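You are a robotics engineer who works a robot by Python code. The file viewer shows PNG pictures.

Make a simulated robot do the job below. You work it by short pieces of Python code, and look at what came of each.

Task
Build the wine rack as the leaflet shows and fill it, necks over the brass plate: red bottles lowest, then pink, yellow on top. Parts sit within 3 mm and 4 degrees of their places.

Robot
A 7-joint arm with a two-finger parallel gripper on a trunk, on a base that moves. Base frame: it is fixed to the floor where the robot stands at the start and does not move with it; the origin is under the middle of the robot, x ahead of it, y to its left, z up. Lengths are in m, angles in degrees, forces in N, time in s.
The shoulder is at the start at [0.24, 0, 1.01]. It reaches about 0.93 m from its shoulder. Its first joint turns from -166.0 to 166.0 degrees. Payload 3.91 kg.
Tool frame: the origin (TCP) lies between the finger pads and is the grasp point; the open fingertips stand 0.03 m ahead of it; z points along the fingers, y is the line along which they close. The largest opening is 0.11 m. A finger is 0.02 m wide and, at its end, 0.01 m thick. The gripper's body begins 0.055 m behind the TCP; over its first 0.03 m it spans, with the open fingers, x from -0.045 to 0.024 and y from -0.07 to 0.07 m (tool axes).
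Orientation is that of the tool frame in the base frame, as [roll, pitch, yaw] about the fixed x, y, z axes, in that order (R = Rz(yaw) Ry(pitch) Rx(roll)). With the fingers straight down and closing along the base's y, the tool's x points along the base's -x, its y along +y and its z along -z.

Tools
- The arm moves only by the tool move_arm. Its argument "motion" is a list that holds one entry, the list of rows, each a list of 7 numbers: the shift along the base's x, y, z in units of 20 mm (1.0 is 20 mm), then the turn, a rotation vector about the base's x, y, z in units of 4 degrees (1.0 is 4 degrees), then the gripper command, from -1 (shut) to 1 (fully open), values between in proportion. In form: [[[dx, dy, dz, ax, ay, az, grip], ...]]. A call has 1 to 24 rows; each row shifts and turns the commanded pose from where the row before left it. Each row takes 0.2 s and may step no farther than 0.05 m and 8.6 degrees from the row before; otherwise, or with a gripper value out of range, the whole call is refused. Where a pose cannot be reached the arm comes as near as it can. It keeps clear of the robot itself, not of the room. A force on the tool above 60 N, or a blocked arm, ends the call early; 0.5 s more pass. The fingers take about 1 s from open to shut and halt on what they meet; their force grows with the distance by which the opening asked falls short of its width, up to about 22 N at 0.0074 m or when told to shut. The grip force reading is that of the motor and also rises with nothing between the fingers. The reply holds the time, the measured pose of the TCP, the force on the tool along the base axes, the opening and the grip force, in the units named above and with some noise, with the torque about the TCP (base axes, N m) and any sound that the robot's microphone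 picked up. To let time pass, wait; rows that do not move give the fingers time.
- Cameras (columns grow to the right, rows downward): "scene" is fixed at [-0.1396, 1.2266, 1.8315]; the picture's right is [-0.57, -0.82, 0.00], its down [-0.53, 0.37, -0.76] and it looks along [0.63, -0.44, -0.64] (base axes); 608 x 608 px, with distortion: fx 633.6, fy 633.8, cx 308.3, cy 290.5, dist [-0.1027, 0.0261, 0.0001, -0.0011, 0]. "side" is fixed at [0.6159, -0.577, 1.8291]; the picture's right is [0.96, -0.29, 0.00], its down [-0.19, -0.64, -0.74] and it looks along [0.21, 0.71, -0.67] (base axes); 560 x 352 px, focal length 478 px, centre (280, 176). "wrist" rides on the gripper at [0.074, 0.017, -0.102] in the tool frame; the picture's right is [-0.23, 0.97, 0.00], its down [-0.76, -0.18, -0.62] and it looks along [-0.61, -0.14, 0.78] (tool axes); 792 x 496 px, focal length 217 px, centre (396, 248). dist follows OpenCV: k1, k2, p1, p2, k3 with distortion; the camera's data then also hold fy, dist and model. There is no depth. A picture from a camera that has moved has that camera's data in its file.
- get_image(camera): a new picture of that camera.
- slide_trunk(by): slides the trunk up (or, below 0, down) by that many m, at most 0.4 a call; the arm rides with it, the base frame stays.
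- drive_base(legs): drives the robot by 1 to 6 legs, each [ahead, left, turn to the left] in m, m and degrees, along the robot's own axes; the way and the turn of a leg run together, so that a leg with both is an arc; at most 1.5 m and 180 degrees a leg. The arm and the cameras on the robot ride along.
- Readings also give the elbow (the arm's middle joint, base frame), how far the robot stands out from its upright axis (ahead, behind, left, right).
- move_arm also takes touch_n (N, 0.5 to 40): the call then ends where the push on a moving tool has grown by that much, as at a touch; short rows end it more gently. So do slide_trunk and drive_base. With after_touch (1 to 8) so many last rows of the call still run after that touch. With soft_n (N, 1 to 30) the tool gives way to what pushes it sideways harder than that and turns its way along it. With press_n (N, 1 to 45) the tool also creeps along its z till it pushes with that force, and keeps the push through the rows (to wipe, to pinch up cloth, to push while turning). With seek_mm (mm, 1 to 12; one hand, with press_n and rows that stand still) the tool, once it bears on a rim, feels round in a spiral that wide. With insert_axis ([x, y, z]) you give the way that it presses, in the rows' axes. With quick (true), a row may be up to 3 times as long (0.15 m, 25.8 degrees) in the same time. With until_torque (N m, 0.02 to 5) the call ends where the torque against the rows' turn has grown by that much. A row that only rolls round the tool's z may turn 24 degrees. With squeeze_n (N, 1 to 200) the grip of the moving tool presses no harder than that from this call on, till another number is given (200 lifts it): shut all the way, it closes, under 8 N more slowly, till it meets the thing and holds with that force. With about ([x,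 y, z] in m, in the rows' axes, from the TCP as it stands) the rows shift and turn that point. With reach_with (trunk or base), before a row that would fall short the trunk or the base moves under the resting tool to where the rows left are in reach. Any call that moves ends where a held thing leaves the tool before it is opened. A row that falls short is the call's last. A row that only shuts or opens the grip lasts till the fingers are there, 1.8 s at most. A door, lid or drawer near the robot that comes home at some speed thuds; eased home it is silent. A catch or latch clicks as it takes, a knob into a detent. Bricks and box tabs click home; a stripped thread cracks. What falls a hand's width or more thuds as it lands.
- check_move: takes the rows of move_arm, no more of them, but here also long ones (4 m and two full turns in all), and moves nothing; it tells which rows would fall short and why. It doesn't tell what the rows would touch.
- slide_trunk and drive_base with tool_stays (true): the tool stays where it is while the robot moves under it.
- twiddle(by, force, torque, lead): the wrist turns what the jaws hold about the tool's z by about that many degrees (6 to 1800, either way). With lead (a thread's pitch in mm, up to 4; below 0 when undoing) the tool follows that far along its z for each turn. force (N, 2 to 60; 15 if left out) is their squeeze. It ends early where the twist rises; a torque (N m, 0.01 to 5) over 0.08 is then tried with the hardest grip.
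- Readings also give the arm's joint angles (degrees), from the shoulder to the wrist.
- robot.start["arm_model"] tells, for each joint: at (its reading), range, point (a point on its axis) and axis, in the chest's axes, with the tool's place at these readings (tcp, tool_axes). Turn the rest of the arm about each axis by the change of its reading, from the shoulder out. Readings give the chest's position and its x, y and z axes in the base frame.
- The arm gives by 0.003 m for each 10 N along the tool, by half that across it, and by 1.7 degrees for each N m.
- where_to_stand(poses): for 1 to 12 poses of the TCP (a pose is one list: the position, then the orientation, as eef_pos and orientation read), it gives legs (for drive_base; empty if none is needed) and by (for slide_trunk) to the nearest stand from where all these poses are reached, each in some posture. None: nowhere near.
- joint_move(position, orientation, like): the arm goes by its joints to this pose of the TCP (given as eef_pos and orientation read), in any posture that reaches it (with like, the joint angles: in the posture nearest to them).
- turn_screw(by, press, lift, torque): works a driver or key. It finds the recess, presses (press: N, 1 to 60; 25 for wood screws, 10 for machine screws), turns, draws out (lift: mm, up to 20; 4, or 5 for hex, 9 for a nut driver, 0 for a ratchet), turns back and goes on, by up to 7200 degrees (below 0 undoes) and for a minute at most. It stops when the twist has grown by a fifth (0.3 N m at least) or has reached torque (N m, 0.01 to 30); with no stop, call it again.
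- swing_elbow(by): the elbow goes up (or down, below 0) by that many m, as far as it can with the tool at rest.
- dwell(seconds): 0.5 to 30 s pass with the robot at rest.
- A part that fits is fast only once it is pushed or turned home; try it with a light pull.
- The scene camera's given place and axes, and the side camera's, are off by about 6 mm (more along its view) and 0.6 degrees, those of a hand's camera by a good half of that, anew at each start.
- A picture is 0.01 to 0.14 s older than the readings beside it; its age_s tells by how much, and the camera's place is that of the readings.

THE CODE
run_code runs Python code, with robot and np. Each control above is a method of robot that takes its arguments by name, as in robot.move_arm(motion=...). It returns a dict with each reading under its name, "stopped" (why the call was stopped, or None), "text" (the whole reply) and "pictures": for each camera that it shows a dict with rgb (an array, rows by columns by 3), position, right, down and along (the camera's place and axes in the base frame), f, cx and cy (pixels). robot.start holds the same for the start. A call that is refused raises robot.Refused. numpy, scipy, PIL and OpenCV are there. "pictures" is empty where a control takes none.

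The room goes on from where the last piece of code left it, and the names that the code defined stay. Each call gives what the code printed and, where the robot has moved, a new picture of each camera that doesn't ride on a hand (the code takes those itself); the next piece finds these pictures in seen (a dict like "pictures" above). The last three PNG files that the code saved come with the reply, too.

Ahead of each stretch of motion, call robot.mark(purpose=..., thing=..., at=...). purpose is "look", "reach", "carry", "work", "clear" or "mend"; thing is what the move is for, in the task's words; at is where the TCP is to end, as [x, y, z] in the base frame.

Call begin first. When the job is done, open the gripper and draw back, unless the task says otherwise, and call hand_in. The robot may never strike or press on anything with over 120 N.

Request:
begin()

```text
The code runs in /workdir/runs/start0.
time_s: 0.0
eef_pos: [0.6654, -0.0336, 1.1027]
orientation: [180.0, -0.1, -179.9]
contact_force: [0.7, 0.4, 0.5]
ft_torque: [-0.01, 0.01, 0.01]
gripper_width: 0.1098
grasp_force: 0.0
joint angles: [-49.9, 110.7, 61.2, 99.1, 62.9, 112.9, 119.8]
elbow: [0.4792, 0.2322, 1.1555]
trunk travel left (down, up): [-0.525, 0.157]
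robot x, y, heading: [0.0002, 0.001, 0.2]
stands out: [0.715, 0.34, 0.34, 0.34]
chest position: [0.1399, 0.0001, 1.0098]
chest axes: [[1.0, 0.0, 0.0], [0.0, 1.0, 0.0], [0.0, 0.0, 1.0]]
at 0 s; pictures: scene, side
```

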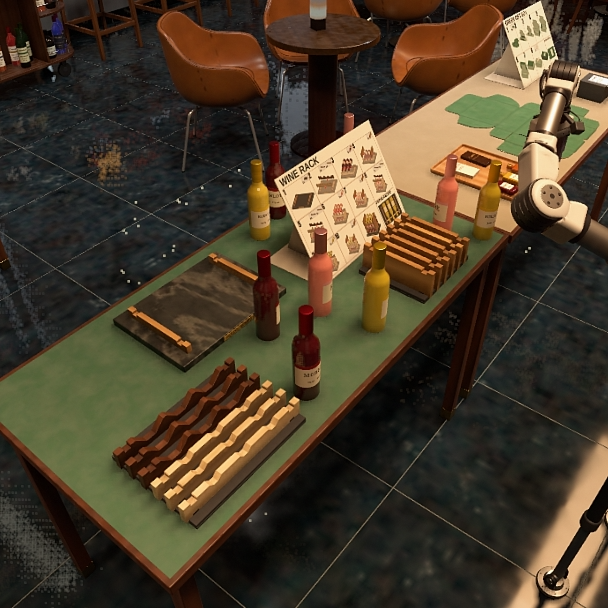

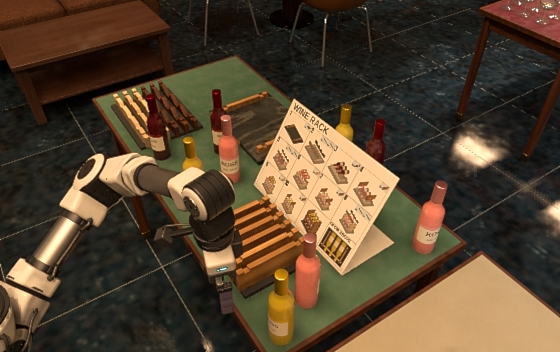

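```python
from PIL import Image
import cv2, os
print(robot.start.keys())
print(robot.start['arm_model'])
def save(p,name,scale=1,box=None):
    im=Image.fromarray(p['rgb'] if isinstance(p,dict) else p)
    if box: im=im.crop(box)
    if scale!=1: im=im.resize((int(im.width*scale),int(im.height*scale)),Image.LANCZOS)
    im.save(name)
P0=robot.start['pictures']
for k,v in P0.items(): print(k,{a:b for a,b in v.items() if a!='rgb'})
w=robot.get_image(camera='wrist')
print(w.keys())
w0=w['pictures']['wrist']
print({a:b for a,b in w0.items() if a!='rgb'})
save(w0,'w.png',1.5)
save(P0['scene'],'a.png',6,(260,110,420,290))
save(P0['side'],'b.png',6,(240,90,410,285))
```

```text
dict_keys(['stopped', 'text', 'time_s', 'eef_pos', 'orientation', 'contact_force', 'ft_torque', 'gripper_width', 'grasp_force', 'joint angles', 'elbow', 'trunk travel left (down, up)', 'robot x, y, heading', 'stands out', 'chest position', 'chest axes', 'pictures', 'arm_model'])
{'at': [-49.86, 110.66, 61.17, 99.14, 62.86, 112.89, 119.77], 'range': [[-164.0, 164.0], [-66.0, 124.0], [-147.0, 147.0], [2.0, 147.0], [-164.0, 164.0], [-115.0, 115.0], [-172.0, 172.0]], 'point': [[0.1, 0.0, 0.1], [0.1, 0.0, 0.0], [0.1651, 0.0773, 0.0381], [0.3369, 0.233, 0.1429], [0.4137, 0.1619, 0.2026], [0.5256, -0.0338, 0.2979], [0.5256, -0.0339, 0.2279]], 'axis': [[0.0, 0.0, -1.0], [0.7645, -0.6446, 0.0], [0.6032, 0.7153, 0.3528], [0.5679, -0.0745, -0.8197], [0.4571, -0.7996, 0.3893], [0.8682, 0.4963, -0.0001], [0.0001, -0.0005, -1.0]], 'slides': [False, False, False, False, False, False, False], 'tcp': [0.5257, -0.0339, 0.0929], 'tool_axes': [[-1.0, 0.0003, -0.0001], [0.0003, 1.0, -0.0005], [0.0001, -0.0005, -1.0]]}
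scene {'position': array([-0.1396,  1.2266,  1.8315]), 'right': array([-0.5693, -0.8221,  0.    ]), 'down': array([-0.5296,  0.3667, -0.7649]), 'along': array([ 0.6288, -0.4355, -0.6441]), 'f': 633.6, 'cx': 308.3, 'cy': 290.5, 'fy': 633.8, 'dist': array([-1.027e-01,  2.610e-02,  1.000e-04, -1.100e-03,  0.000e+00]), 'model': 'radial', 'age_s': 0.072}
wrist {'position': array([ 0.5903, -0.0156,  1.2043]), 'right': array([2.267e-01, 9.740e-01, 2.000e-04]), 'down': array([ 0.7618, -0.1774,  0.6231]), 'along': array([ 0.6069, -0.1411, -0.7821]), 'f': 216.6, 'cx': 396.0, 'cy': 248.0, 'age_s': 0.042}
side {'position': array([ 0.6159, -0.577 ,  1.8291]), 'right': array([ 0.958 , -0.2868,  0.    ]), 'down': array([-0.1914, -0.6393, -0.7448]), 'along': array([ 0.2136,  0.7135, -0.6673]), 'f': 478.4, 'cx': 280.0, 'cy': 176.0, 'age_s': 0.091}
dict_keys(['stopped', 'text', 'taken', 'pictures'])
{'position': array([ 0.5903, -0.0156,  1.2043]), 'right': array([2.267e-01, 9.740e-01, 2.000e-04]), 'down': array([ 0.7618, -0.1774,  0.6231]), 'along': array([ 0.6069, -0.1411, -0.7821]), 'f': 216.6, 'cx': 396.0, 'cy': 248.0, 'age_s': 0.042}
at 0 s; pictures: w.png, a.png, b.png
```

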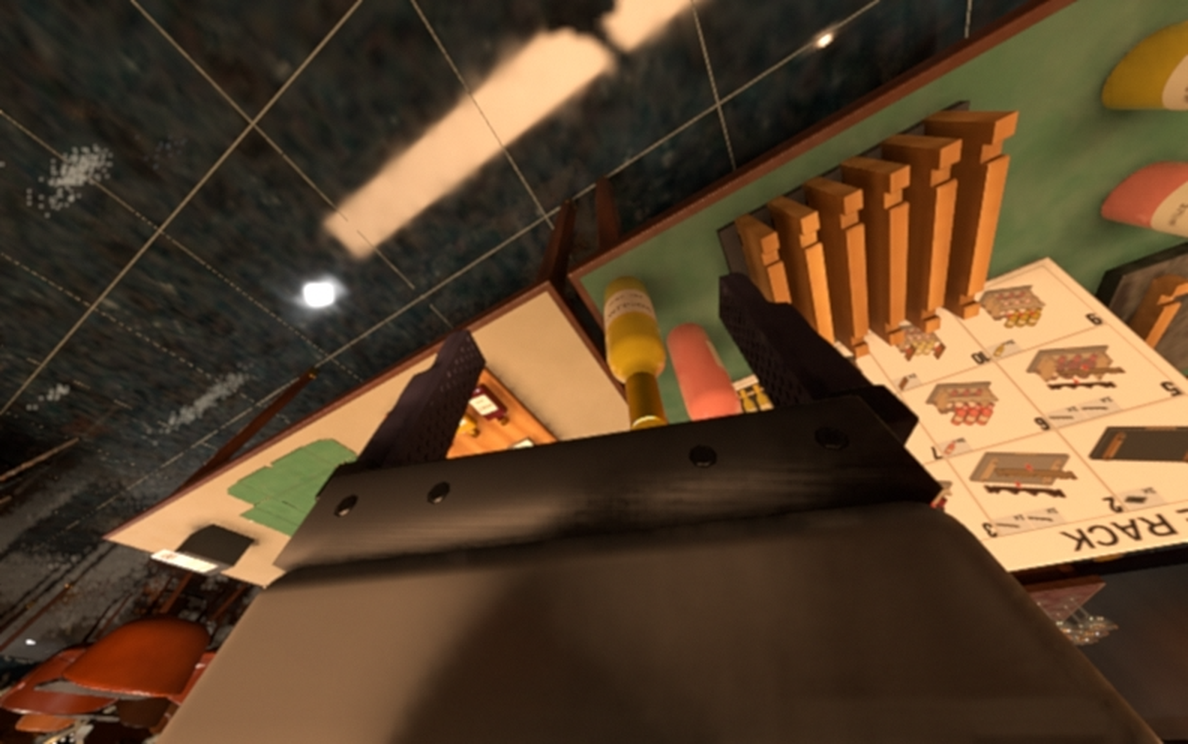

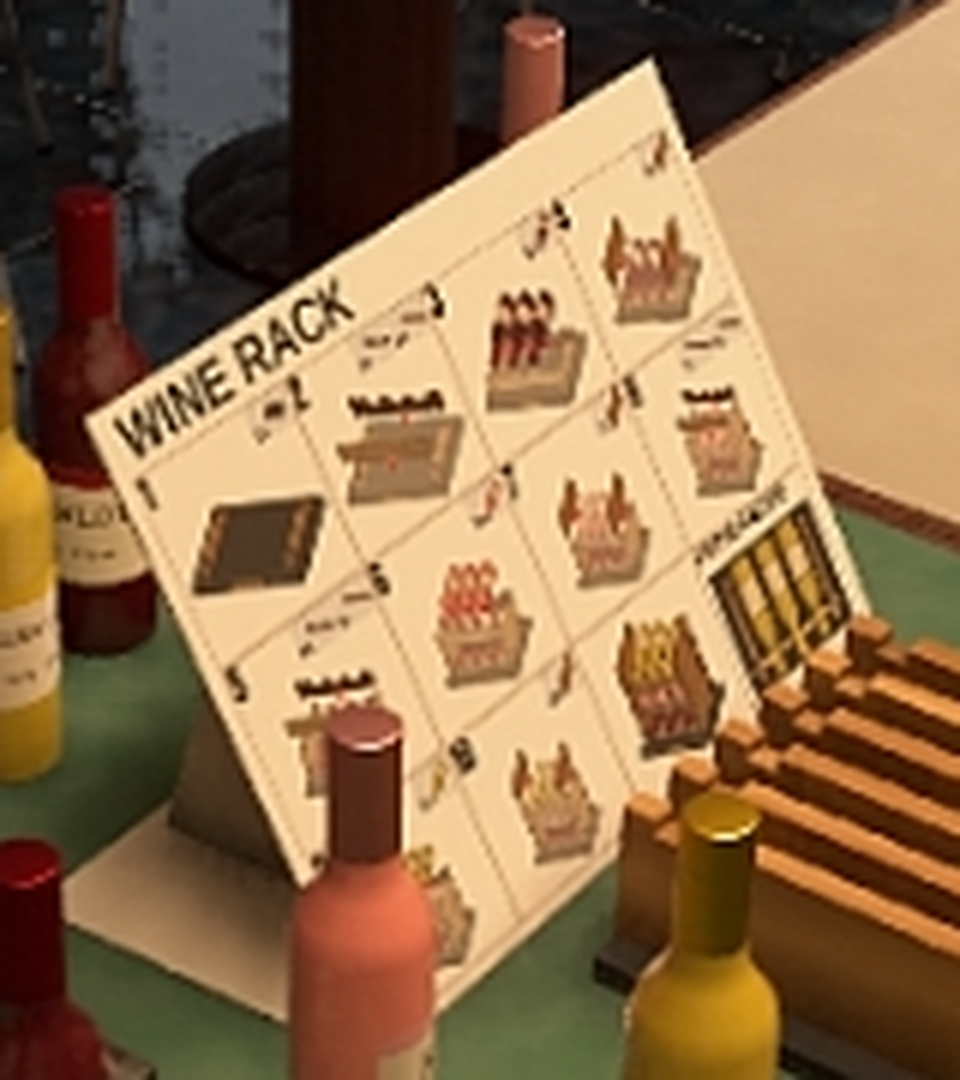

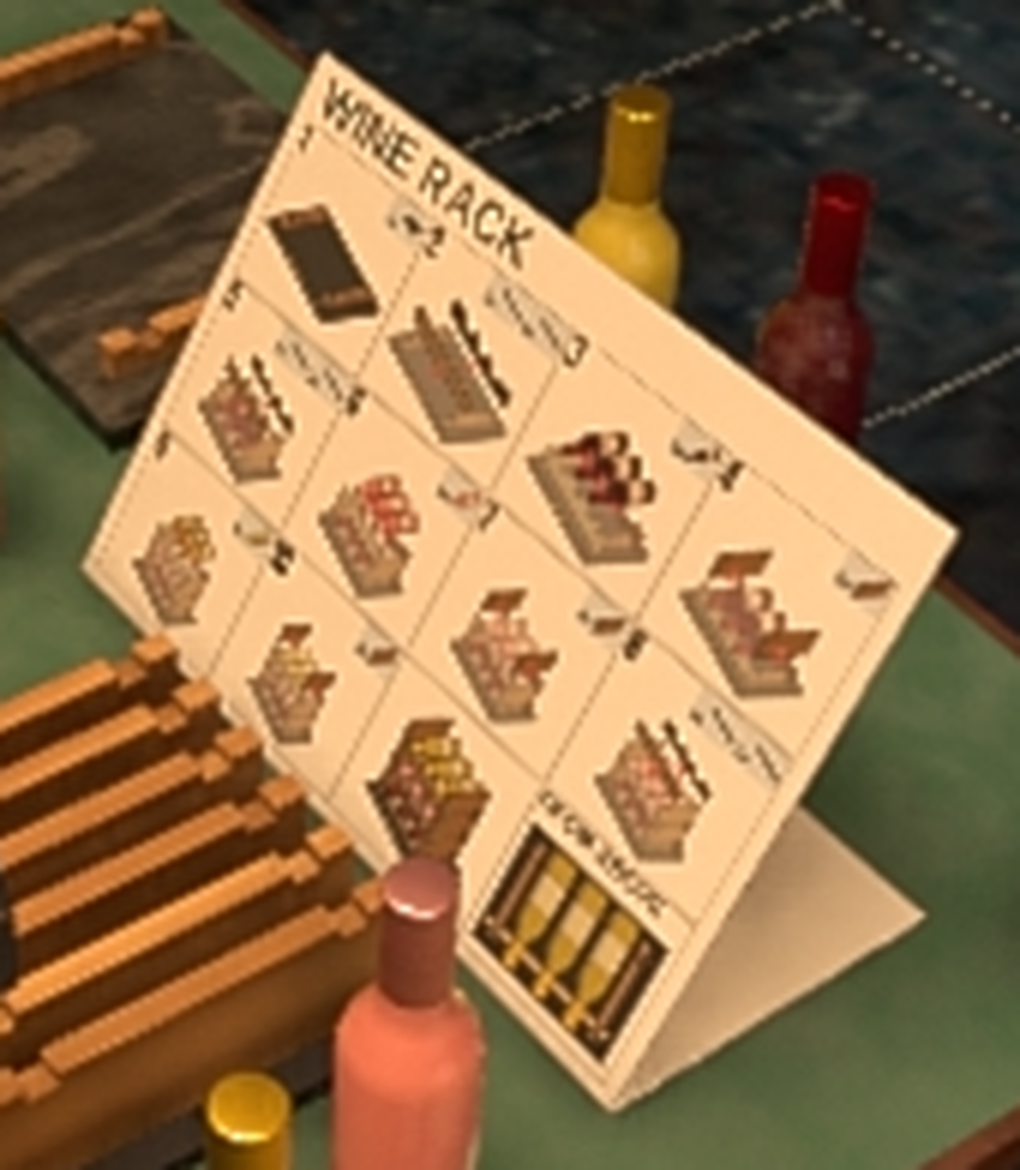

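```python
save(P0['scene'],'a.png',5,(100,340,320,540))
save(P0['scene'],'b.png',5,(100,240,300,385))
save(P0['side'],'c.png',5,(85,60,310,190))
```

```text
at 0 s; pictures: a.png, b.png, c.png
```

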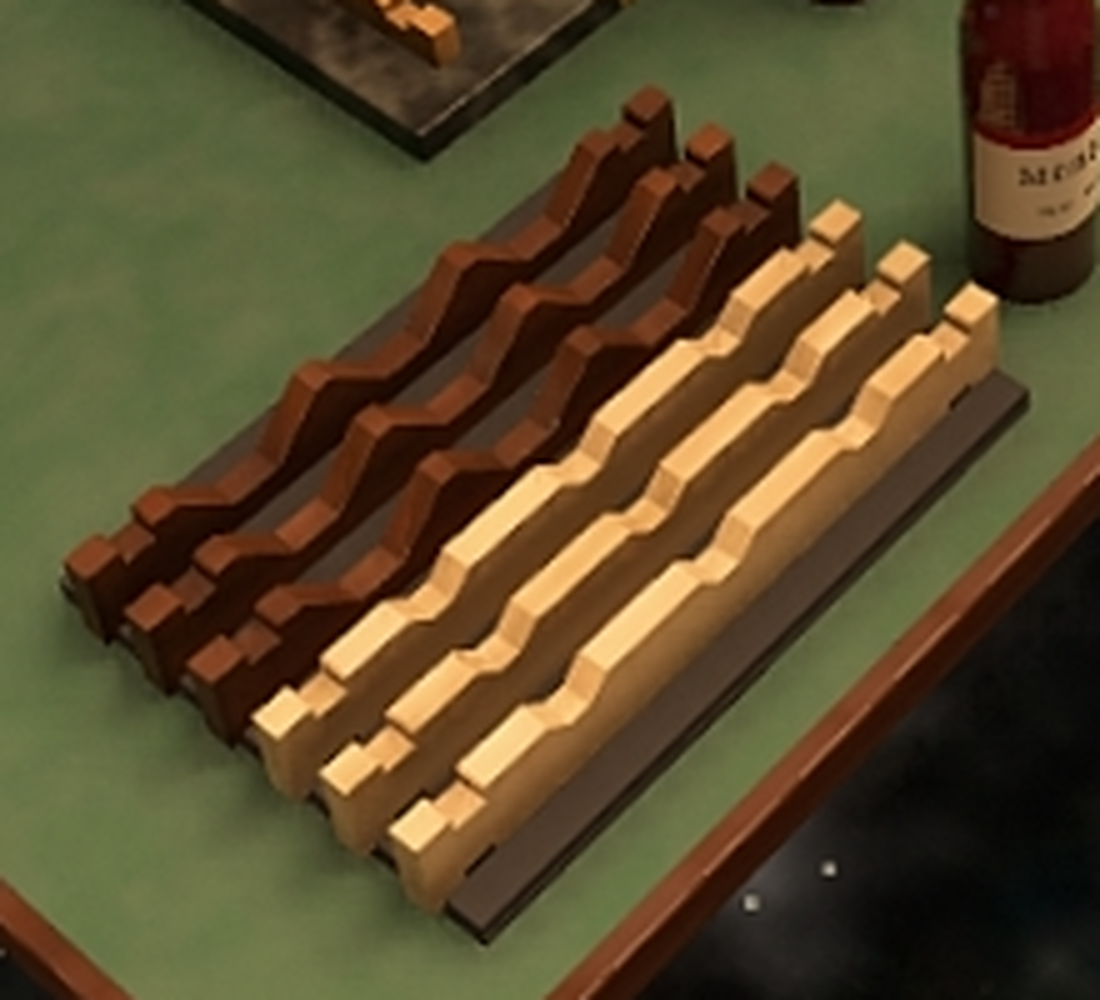

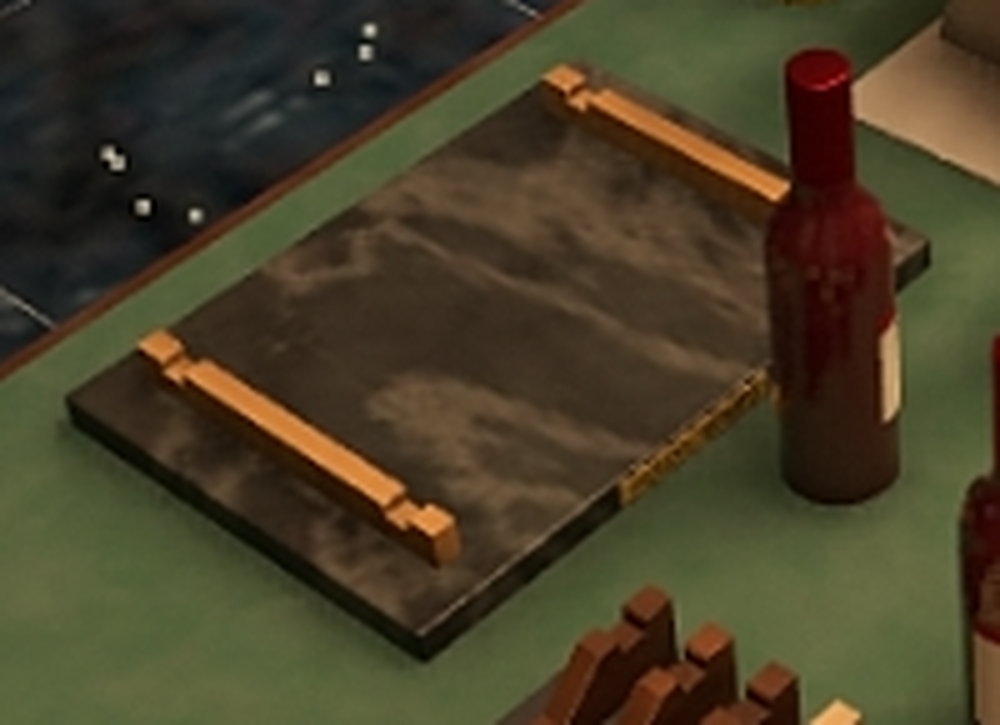

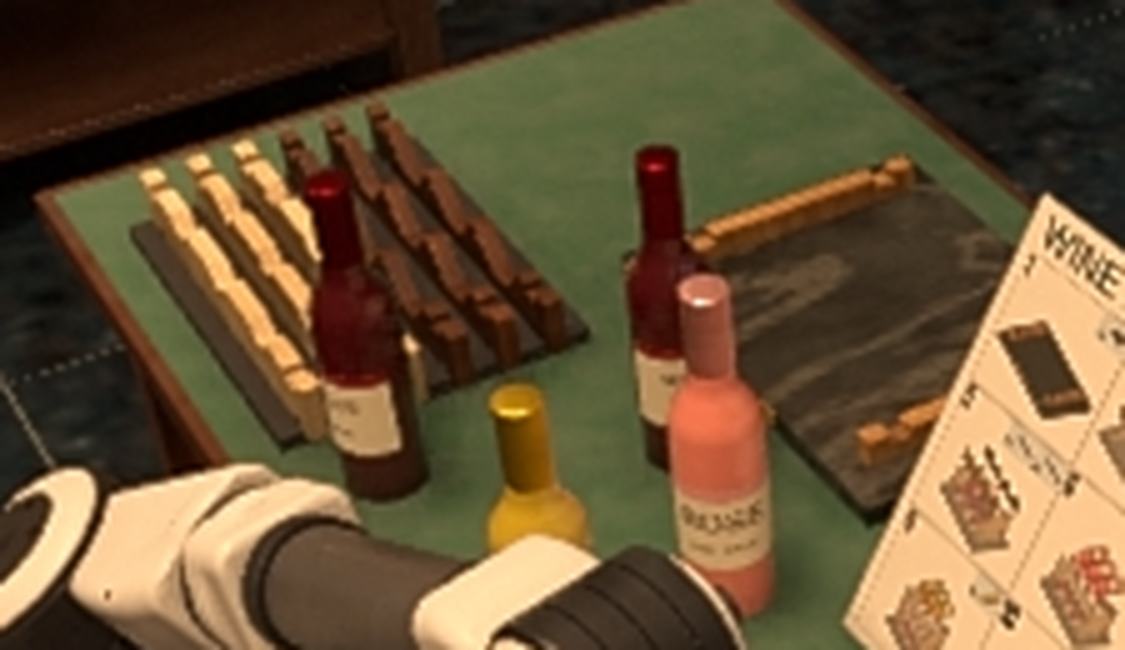

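```python
save(P0['scene'],'a.png',6,(350,140,520,315))
save(P0['side'],'b.png',6,(180,180,340,352))
im=Image.fromarray(w0['rgb']).crop((470,50,792,400)).rotate(180).resize((322*4,350*4),Image.LANCZOS); im.save('c.png')
```

```text
at 0 s; pictures: a.png, b.png, c.png
```

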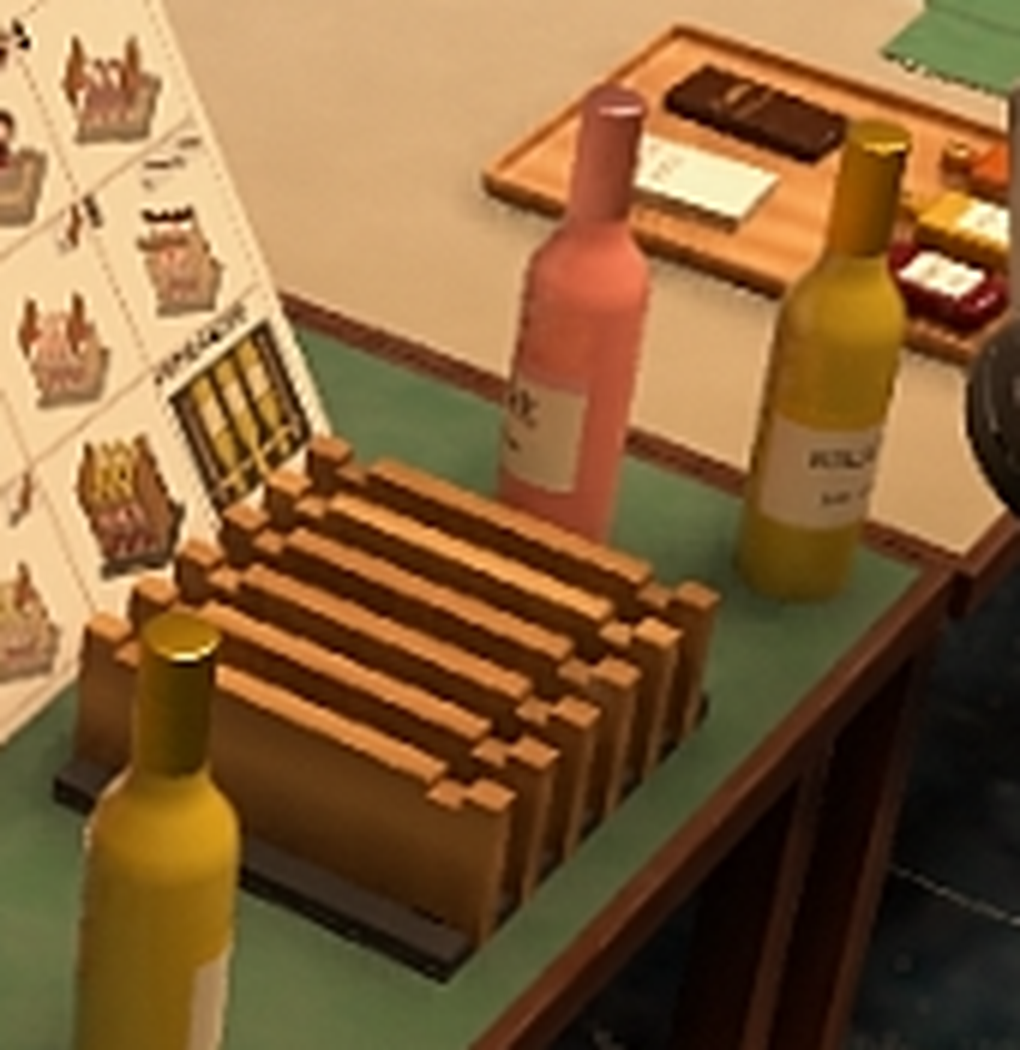

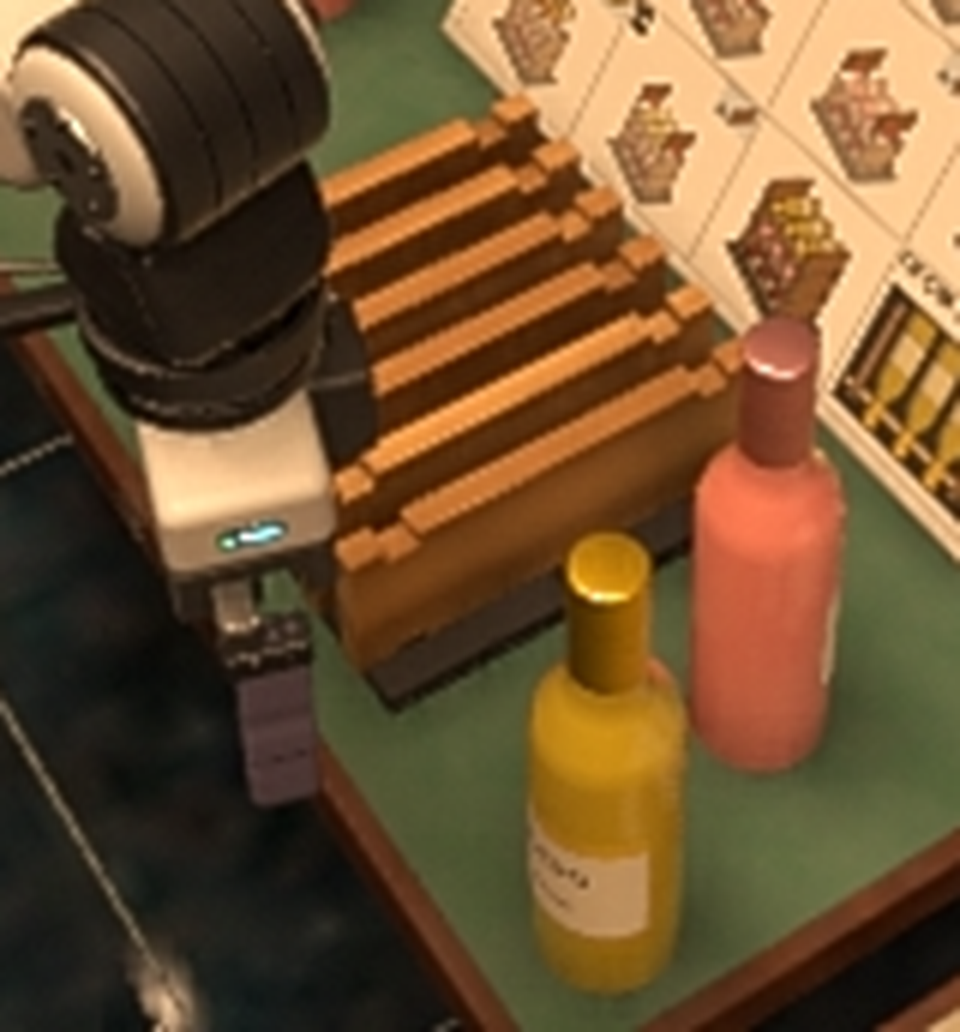

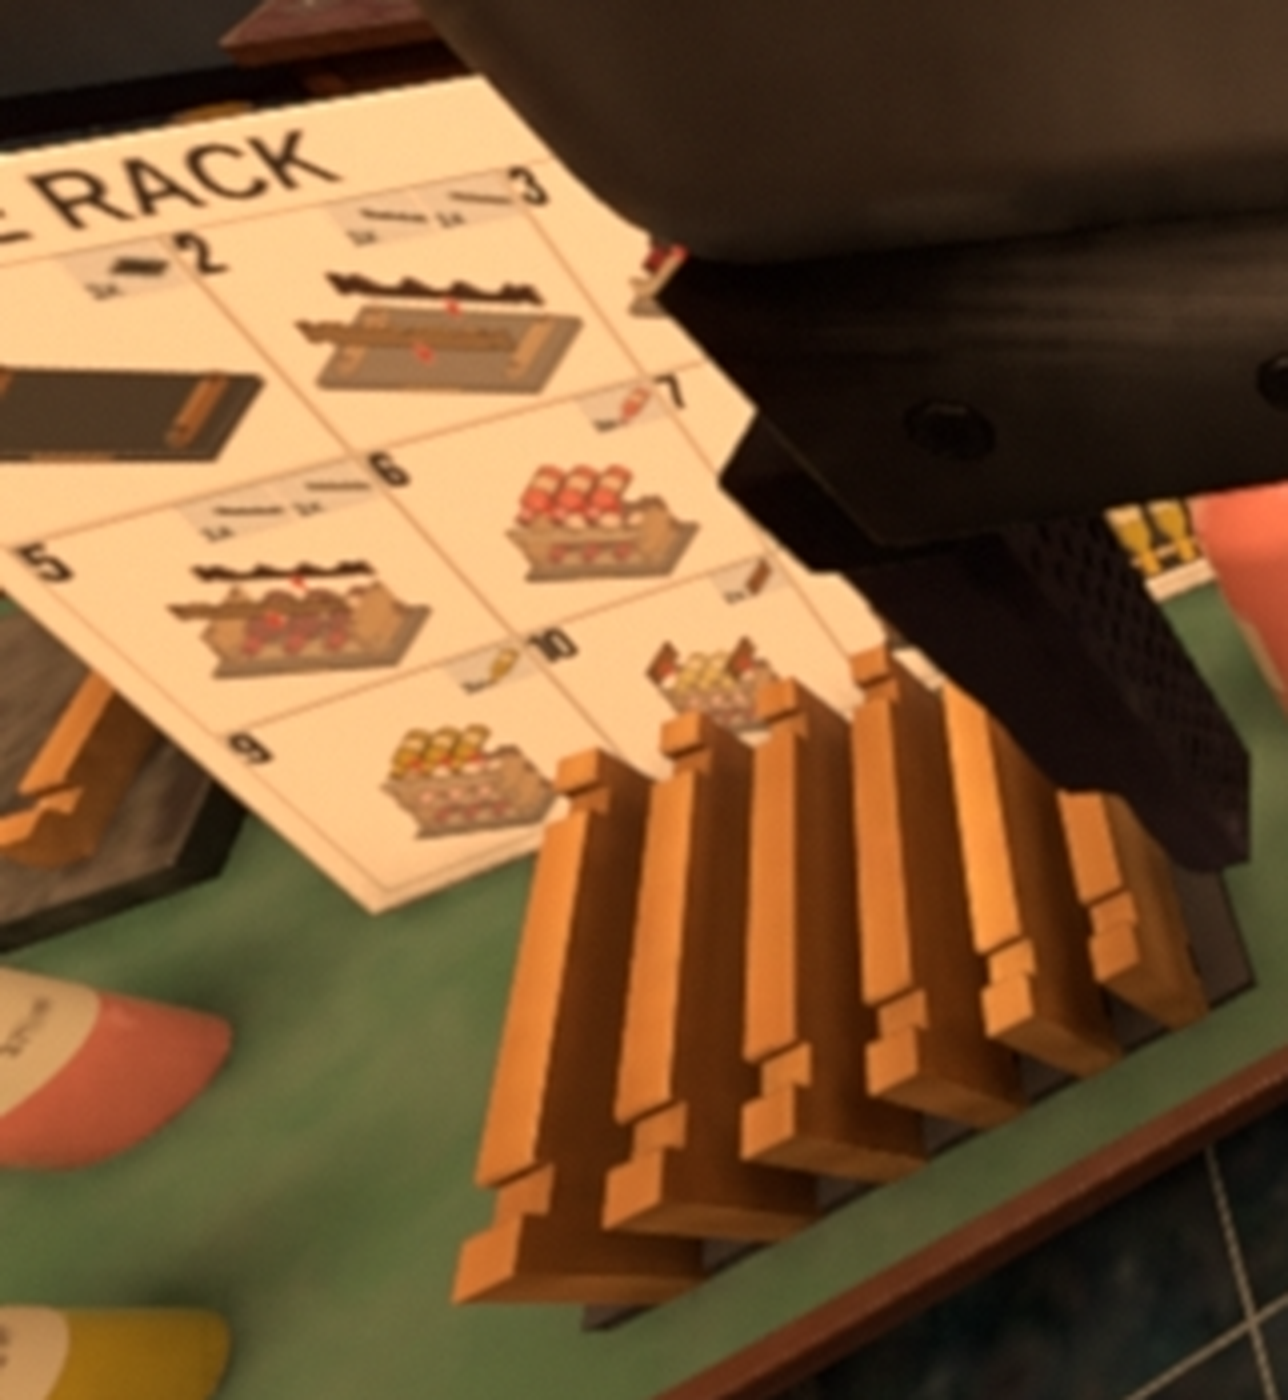

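```python
from scipy.spatial.transform import Rotation as Rot
from scipy.optimize import least_squares
from PIL import ImageDraw
np.set_printoptions(precision=4,suppress=True,linewidth=160)
def grab(cam,n=6):
    ps=[robot.get_image(camera=cam)['pictures'][cam] for _ in range(n)]
    p=dict(ps[-1]); p['rgb']=np.clip(np.mean([q['rgb'].astype(float) for q in ps],0)+.5,0,255).astype(np.uint8)
    return p
def camR(c):
    R=np.array([c['right'],c['down'],c['along']],float)
    u,s,vt=np.linalg.svd(R); return u@vt
def proj(c,X):
    X=np.atleast_2d(np.array(X,float)); q=(X-c['position'])@camR(c).T
    x=q[:,0]/q[:,2]; y=q[:,1]/q[:,2]
    if 'dist' in c:
        k1,k2,p1,p2,k3=c['dist']; r2=x*x+y*y; g=1+k1*r2+k2*r2**2+k3*r2**3
        x,y=x*g+2*p1*x*y+p2*(r2+2*x*x), y*g+p1*(r2+2*y*y)+2*p2*x*y
    return np.c_[c['f']*x+c['cx'],c.get('fy',c['f'])*y+c['cy']]
def ray(c,uv):
    xd=(uv[0]-c['cx'])/c['f']; yd=(uv[1]-c['cy'])/c.get('fy',c['f']); x,y=xd,yd
    if 'dist' in c:
        k1,k2,p1,p2,k3=c['dist']
        for _ in range(20):
            r2=x*x+y*y; g=1+k1*r2+k2*r2**2+k3*r2**3
            x=(xd-2*p1*x*y-p2*(r2+2*x*x))/g; y=(yd-p1*(r2+2*y*y)-2*p2*x*y)/g
    d=camR(c).T@np.array([x,y,1.]); return d/np.linalg.norm(d)
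def onz(c,uv,z):
    d=ray(c,uv); return c['position']+d*(z-c['position'][2])/d[2]
def tri(*obs):
    A=np.zeros((3,3));b=np.zeros(3)
    for c,uv in obs:
        d=ray(c,uv);M=np.eye(3)-np.outer(d,d);A+=M;b+=M@c['position']
    X=np.linalg.solve(A,b)
    return X,[float(np.round(np.linalg.norm(proj(c,X)[0]-uv),2)) for c,uv in obs]
S0=grab('scene',10);D0=grab('side',10);W0=grab('wrist',6)
def cp(box,s,x,y): return np.array([box[0]+x/s,box[1]+y/s])
# bottle tops
T={'redA':(cp((100,240),5,819,68),cp((85,60),5,657,158)),
   'pinkA':(cp((260,110),6,365,730),cp((85,60),5,703,291)),
   'yelA':(cp((350,140),6,182,636),cp((85,60),5,516,399)),
   'pinkB':(cp((350,140),6,613,102),cp((180,180),6,778,349)),
   'yelB':(cp((350,140),6,878,138),cp((180,180),6,609,566)),
   'redC':(cp((260,110),6,84,200),cp((240,90),6,842,188)),
   'leafTL':(cp((260,110),6,85,418),cp((240,90),6,325,52)),
   'leafTR':(cp((260,110),6,652,57),cp((240,90),6,959,535)),
   'baseFL':(cp((100,240),5,424,636),cp((85,60),5,627,256)),
   'baseFR':(cp((100,240),5,929,240),cp((85,60),5,868,505)),
   'stand1':(cp((100,340),5,486,945),cp((85,60),5,131,238)),
   'stand2':(cp((100,340),5,1030,412),cp((85,60),5,283,452)),
   }
for k,(a,b) in T.items(): print(k,*tri((S0,a),(D0,b)))
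save(S0,'a.png',2);save(D0,'b.png',2)
```

```text
redA [0.7912 0.6974 1.037 ] [1.18, 0.8]
pinkA [0.7895 0.5516 1.0359] [1.06, 0.81]
yelA [0.6717 0.4797 1.0374] [0.89, 0.7]
pinkB [0.8743 0.0613 1.0328] [0.08, 0.09]
yelB [ 0.787  -0.0136  1.0329] [0.4, 0.52]
redC [1.2072 0.4097 1.0351] [1.25, 1.2]
leafTL [0.9924 0.5436 1.0681] [1.36, 1.12]
leafTR [1.1271 0.145  1.0652] [0.87, 1.03]
baseFL [0.7902 0.9127 0.8234] [1.93, 1.13]
baseFR [0.8888 0.5853 0.8234] [1.37, 1.05]
stand1 [0.4378 1.0654 0.8109] [1.45, 0.68]
stand2 [0.5266 0.7736 0.8069] [1.5, 0.9]
at 0 s; pictures: a.png, b.png
```

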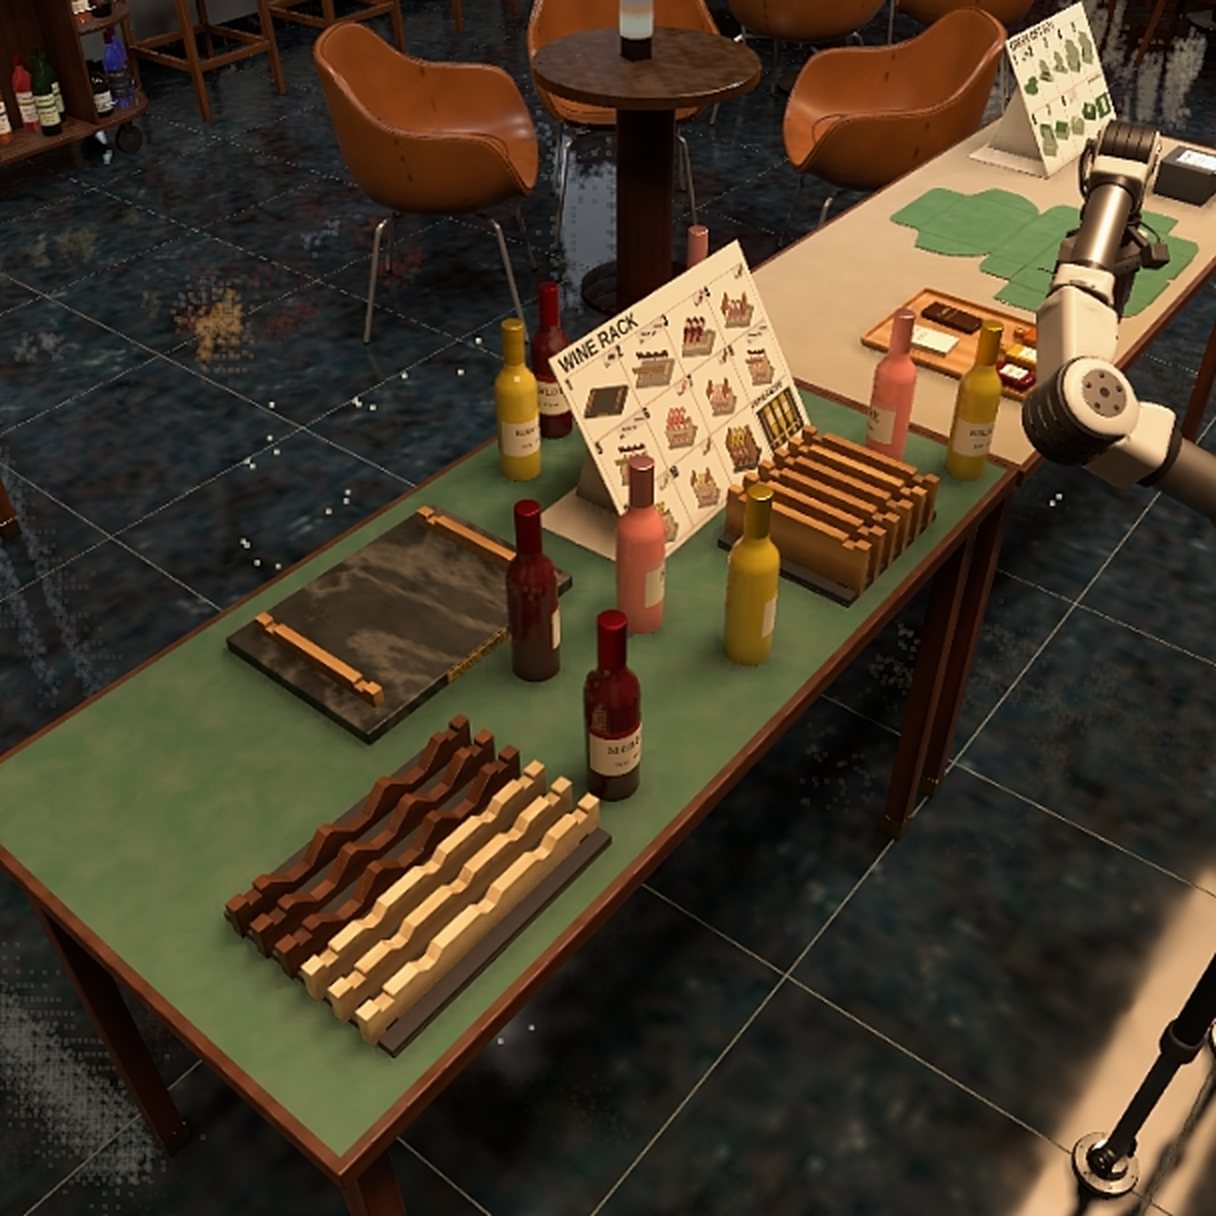

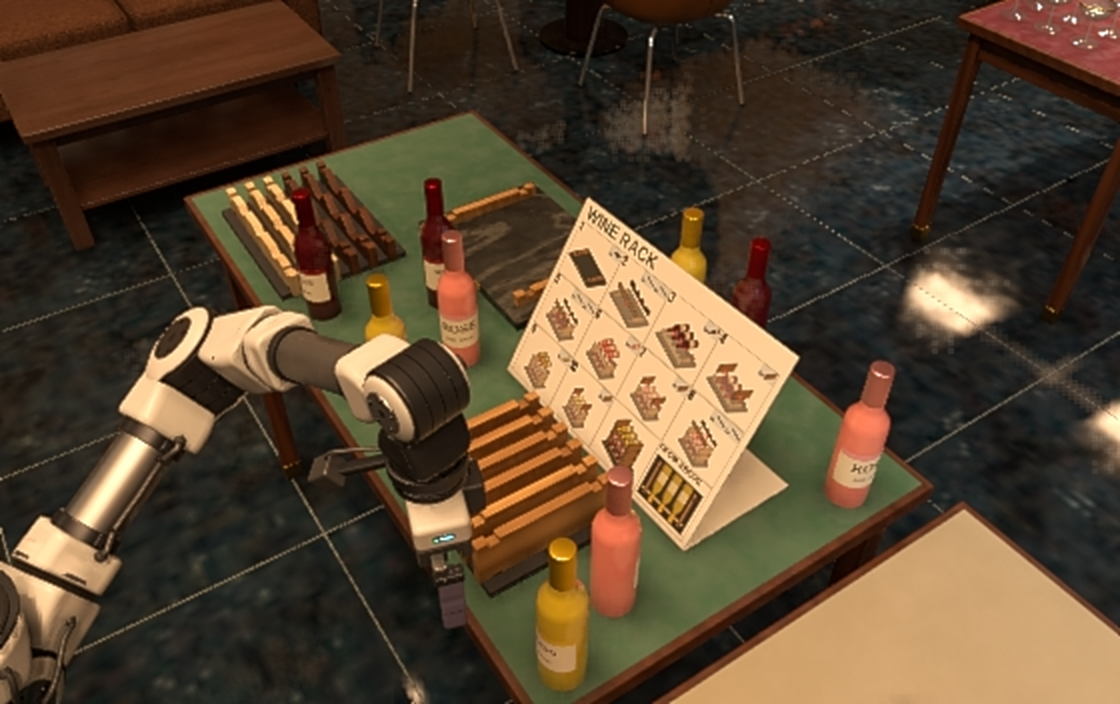

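```python
C={'tFL':((172,588),(92.5,99.5)),'tFR':((512,237),None),'tBL':(None,(236,56)),'tBR':(None,(466,244))}
print(tri((S0,(172,587)),(D0,(92.5,99.5))))
for z in (0.795,0.80,0.805):
  print(z,onz(S0,(172,587),z),onz(S0,(511,236),z),onz(D0,(92.5,99.5),z),onz(D0,(236,56),z),onz(D0,(466,244),z))
def warp(c,O,ex,ey,nx,ny,res):
    gx,gy=np.meshgrid(np.arange(nx)*res,np.arange(ny)*res)
    X=np.array(O)+gx[...,None]*np.array(ex)+gy[...,None]*np.array(ey)
    uv=proj(c,X.reshape(-1,3)).reshape(ny,nx,2).astype(np.float32)-0.5
    return cv2.remap(c['rgb'],uv[...,0],uv[...,1],cv2.INTER_LANCZOS4)
src=np.float32([cp((240,90),6,325,52),cp((240,90),6,959,535),cp((240,90),6,612,1110),cp((240,90),6,80,570)])-.5
H=cv2.getPerspectiveTransform(src,np.float32([[20,20],[1380,20],[1380,1000],[20,1000]]))
save(cv2.warpPerspective(D0['rgb'],H,(1400,1020),flags=cv2.INTER_LANCZOS4),'a.png')
TL=np.array([0.9924,0.5436,1.0681]);TR=np.array([1.1271,0.145,1.0652]);BL=onz(D0,src[3]+.5,0.803);BR=onz(D0,src[2]+.5,0.803)
print(BL,BR)
ex=(TR-TL)/np.linalg.norm(TR-TL);ey=BL-TL;ey/=np.linalg.norm(ey)
save(warp(S0,TL-0.01*ex-0.01*ey,ex,ey,1400,1020,0.00032),'b.png')
save(warp(W0,TL-0.01*ex-0.01*ey,ex,ey,1400,1020,0.00032),'c.png')
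```

```text
(array([0.3693, 1.1486, 0.8081]), [1.76, 0.75])
0.795 [0.3728 1.1466 0.795 ] [ 0.7407 -0.0901  0.795 ] [0.3683 1.1737 0.795 ] [0.9893 1.3604 0.795 ] [1.3634 0.1066 0.795 ]
0.8 [0.3703 1.147  0.8   ] [ 0.7364 -0.0838  0.8   ] [0.3695 1.1653 0.8   ] [0.9875 1.3511 0.8   ] [1.3597 0.1033 0.8   ]
0.805 [0.3678 1.1474 0.805 ] [ 0.7322 -0.0774  0.805 ] [0.3707 1.1568 0.805 ] [0.9857 1.3417 0.805 ] [1.3561 0.1    0.805 ]
[0.8517 0.5035 0.803 ] [0.9883 0.1026 0.803 ]
at 0 s; pictures: a.png, b.png, c.png
```

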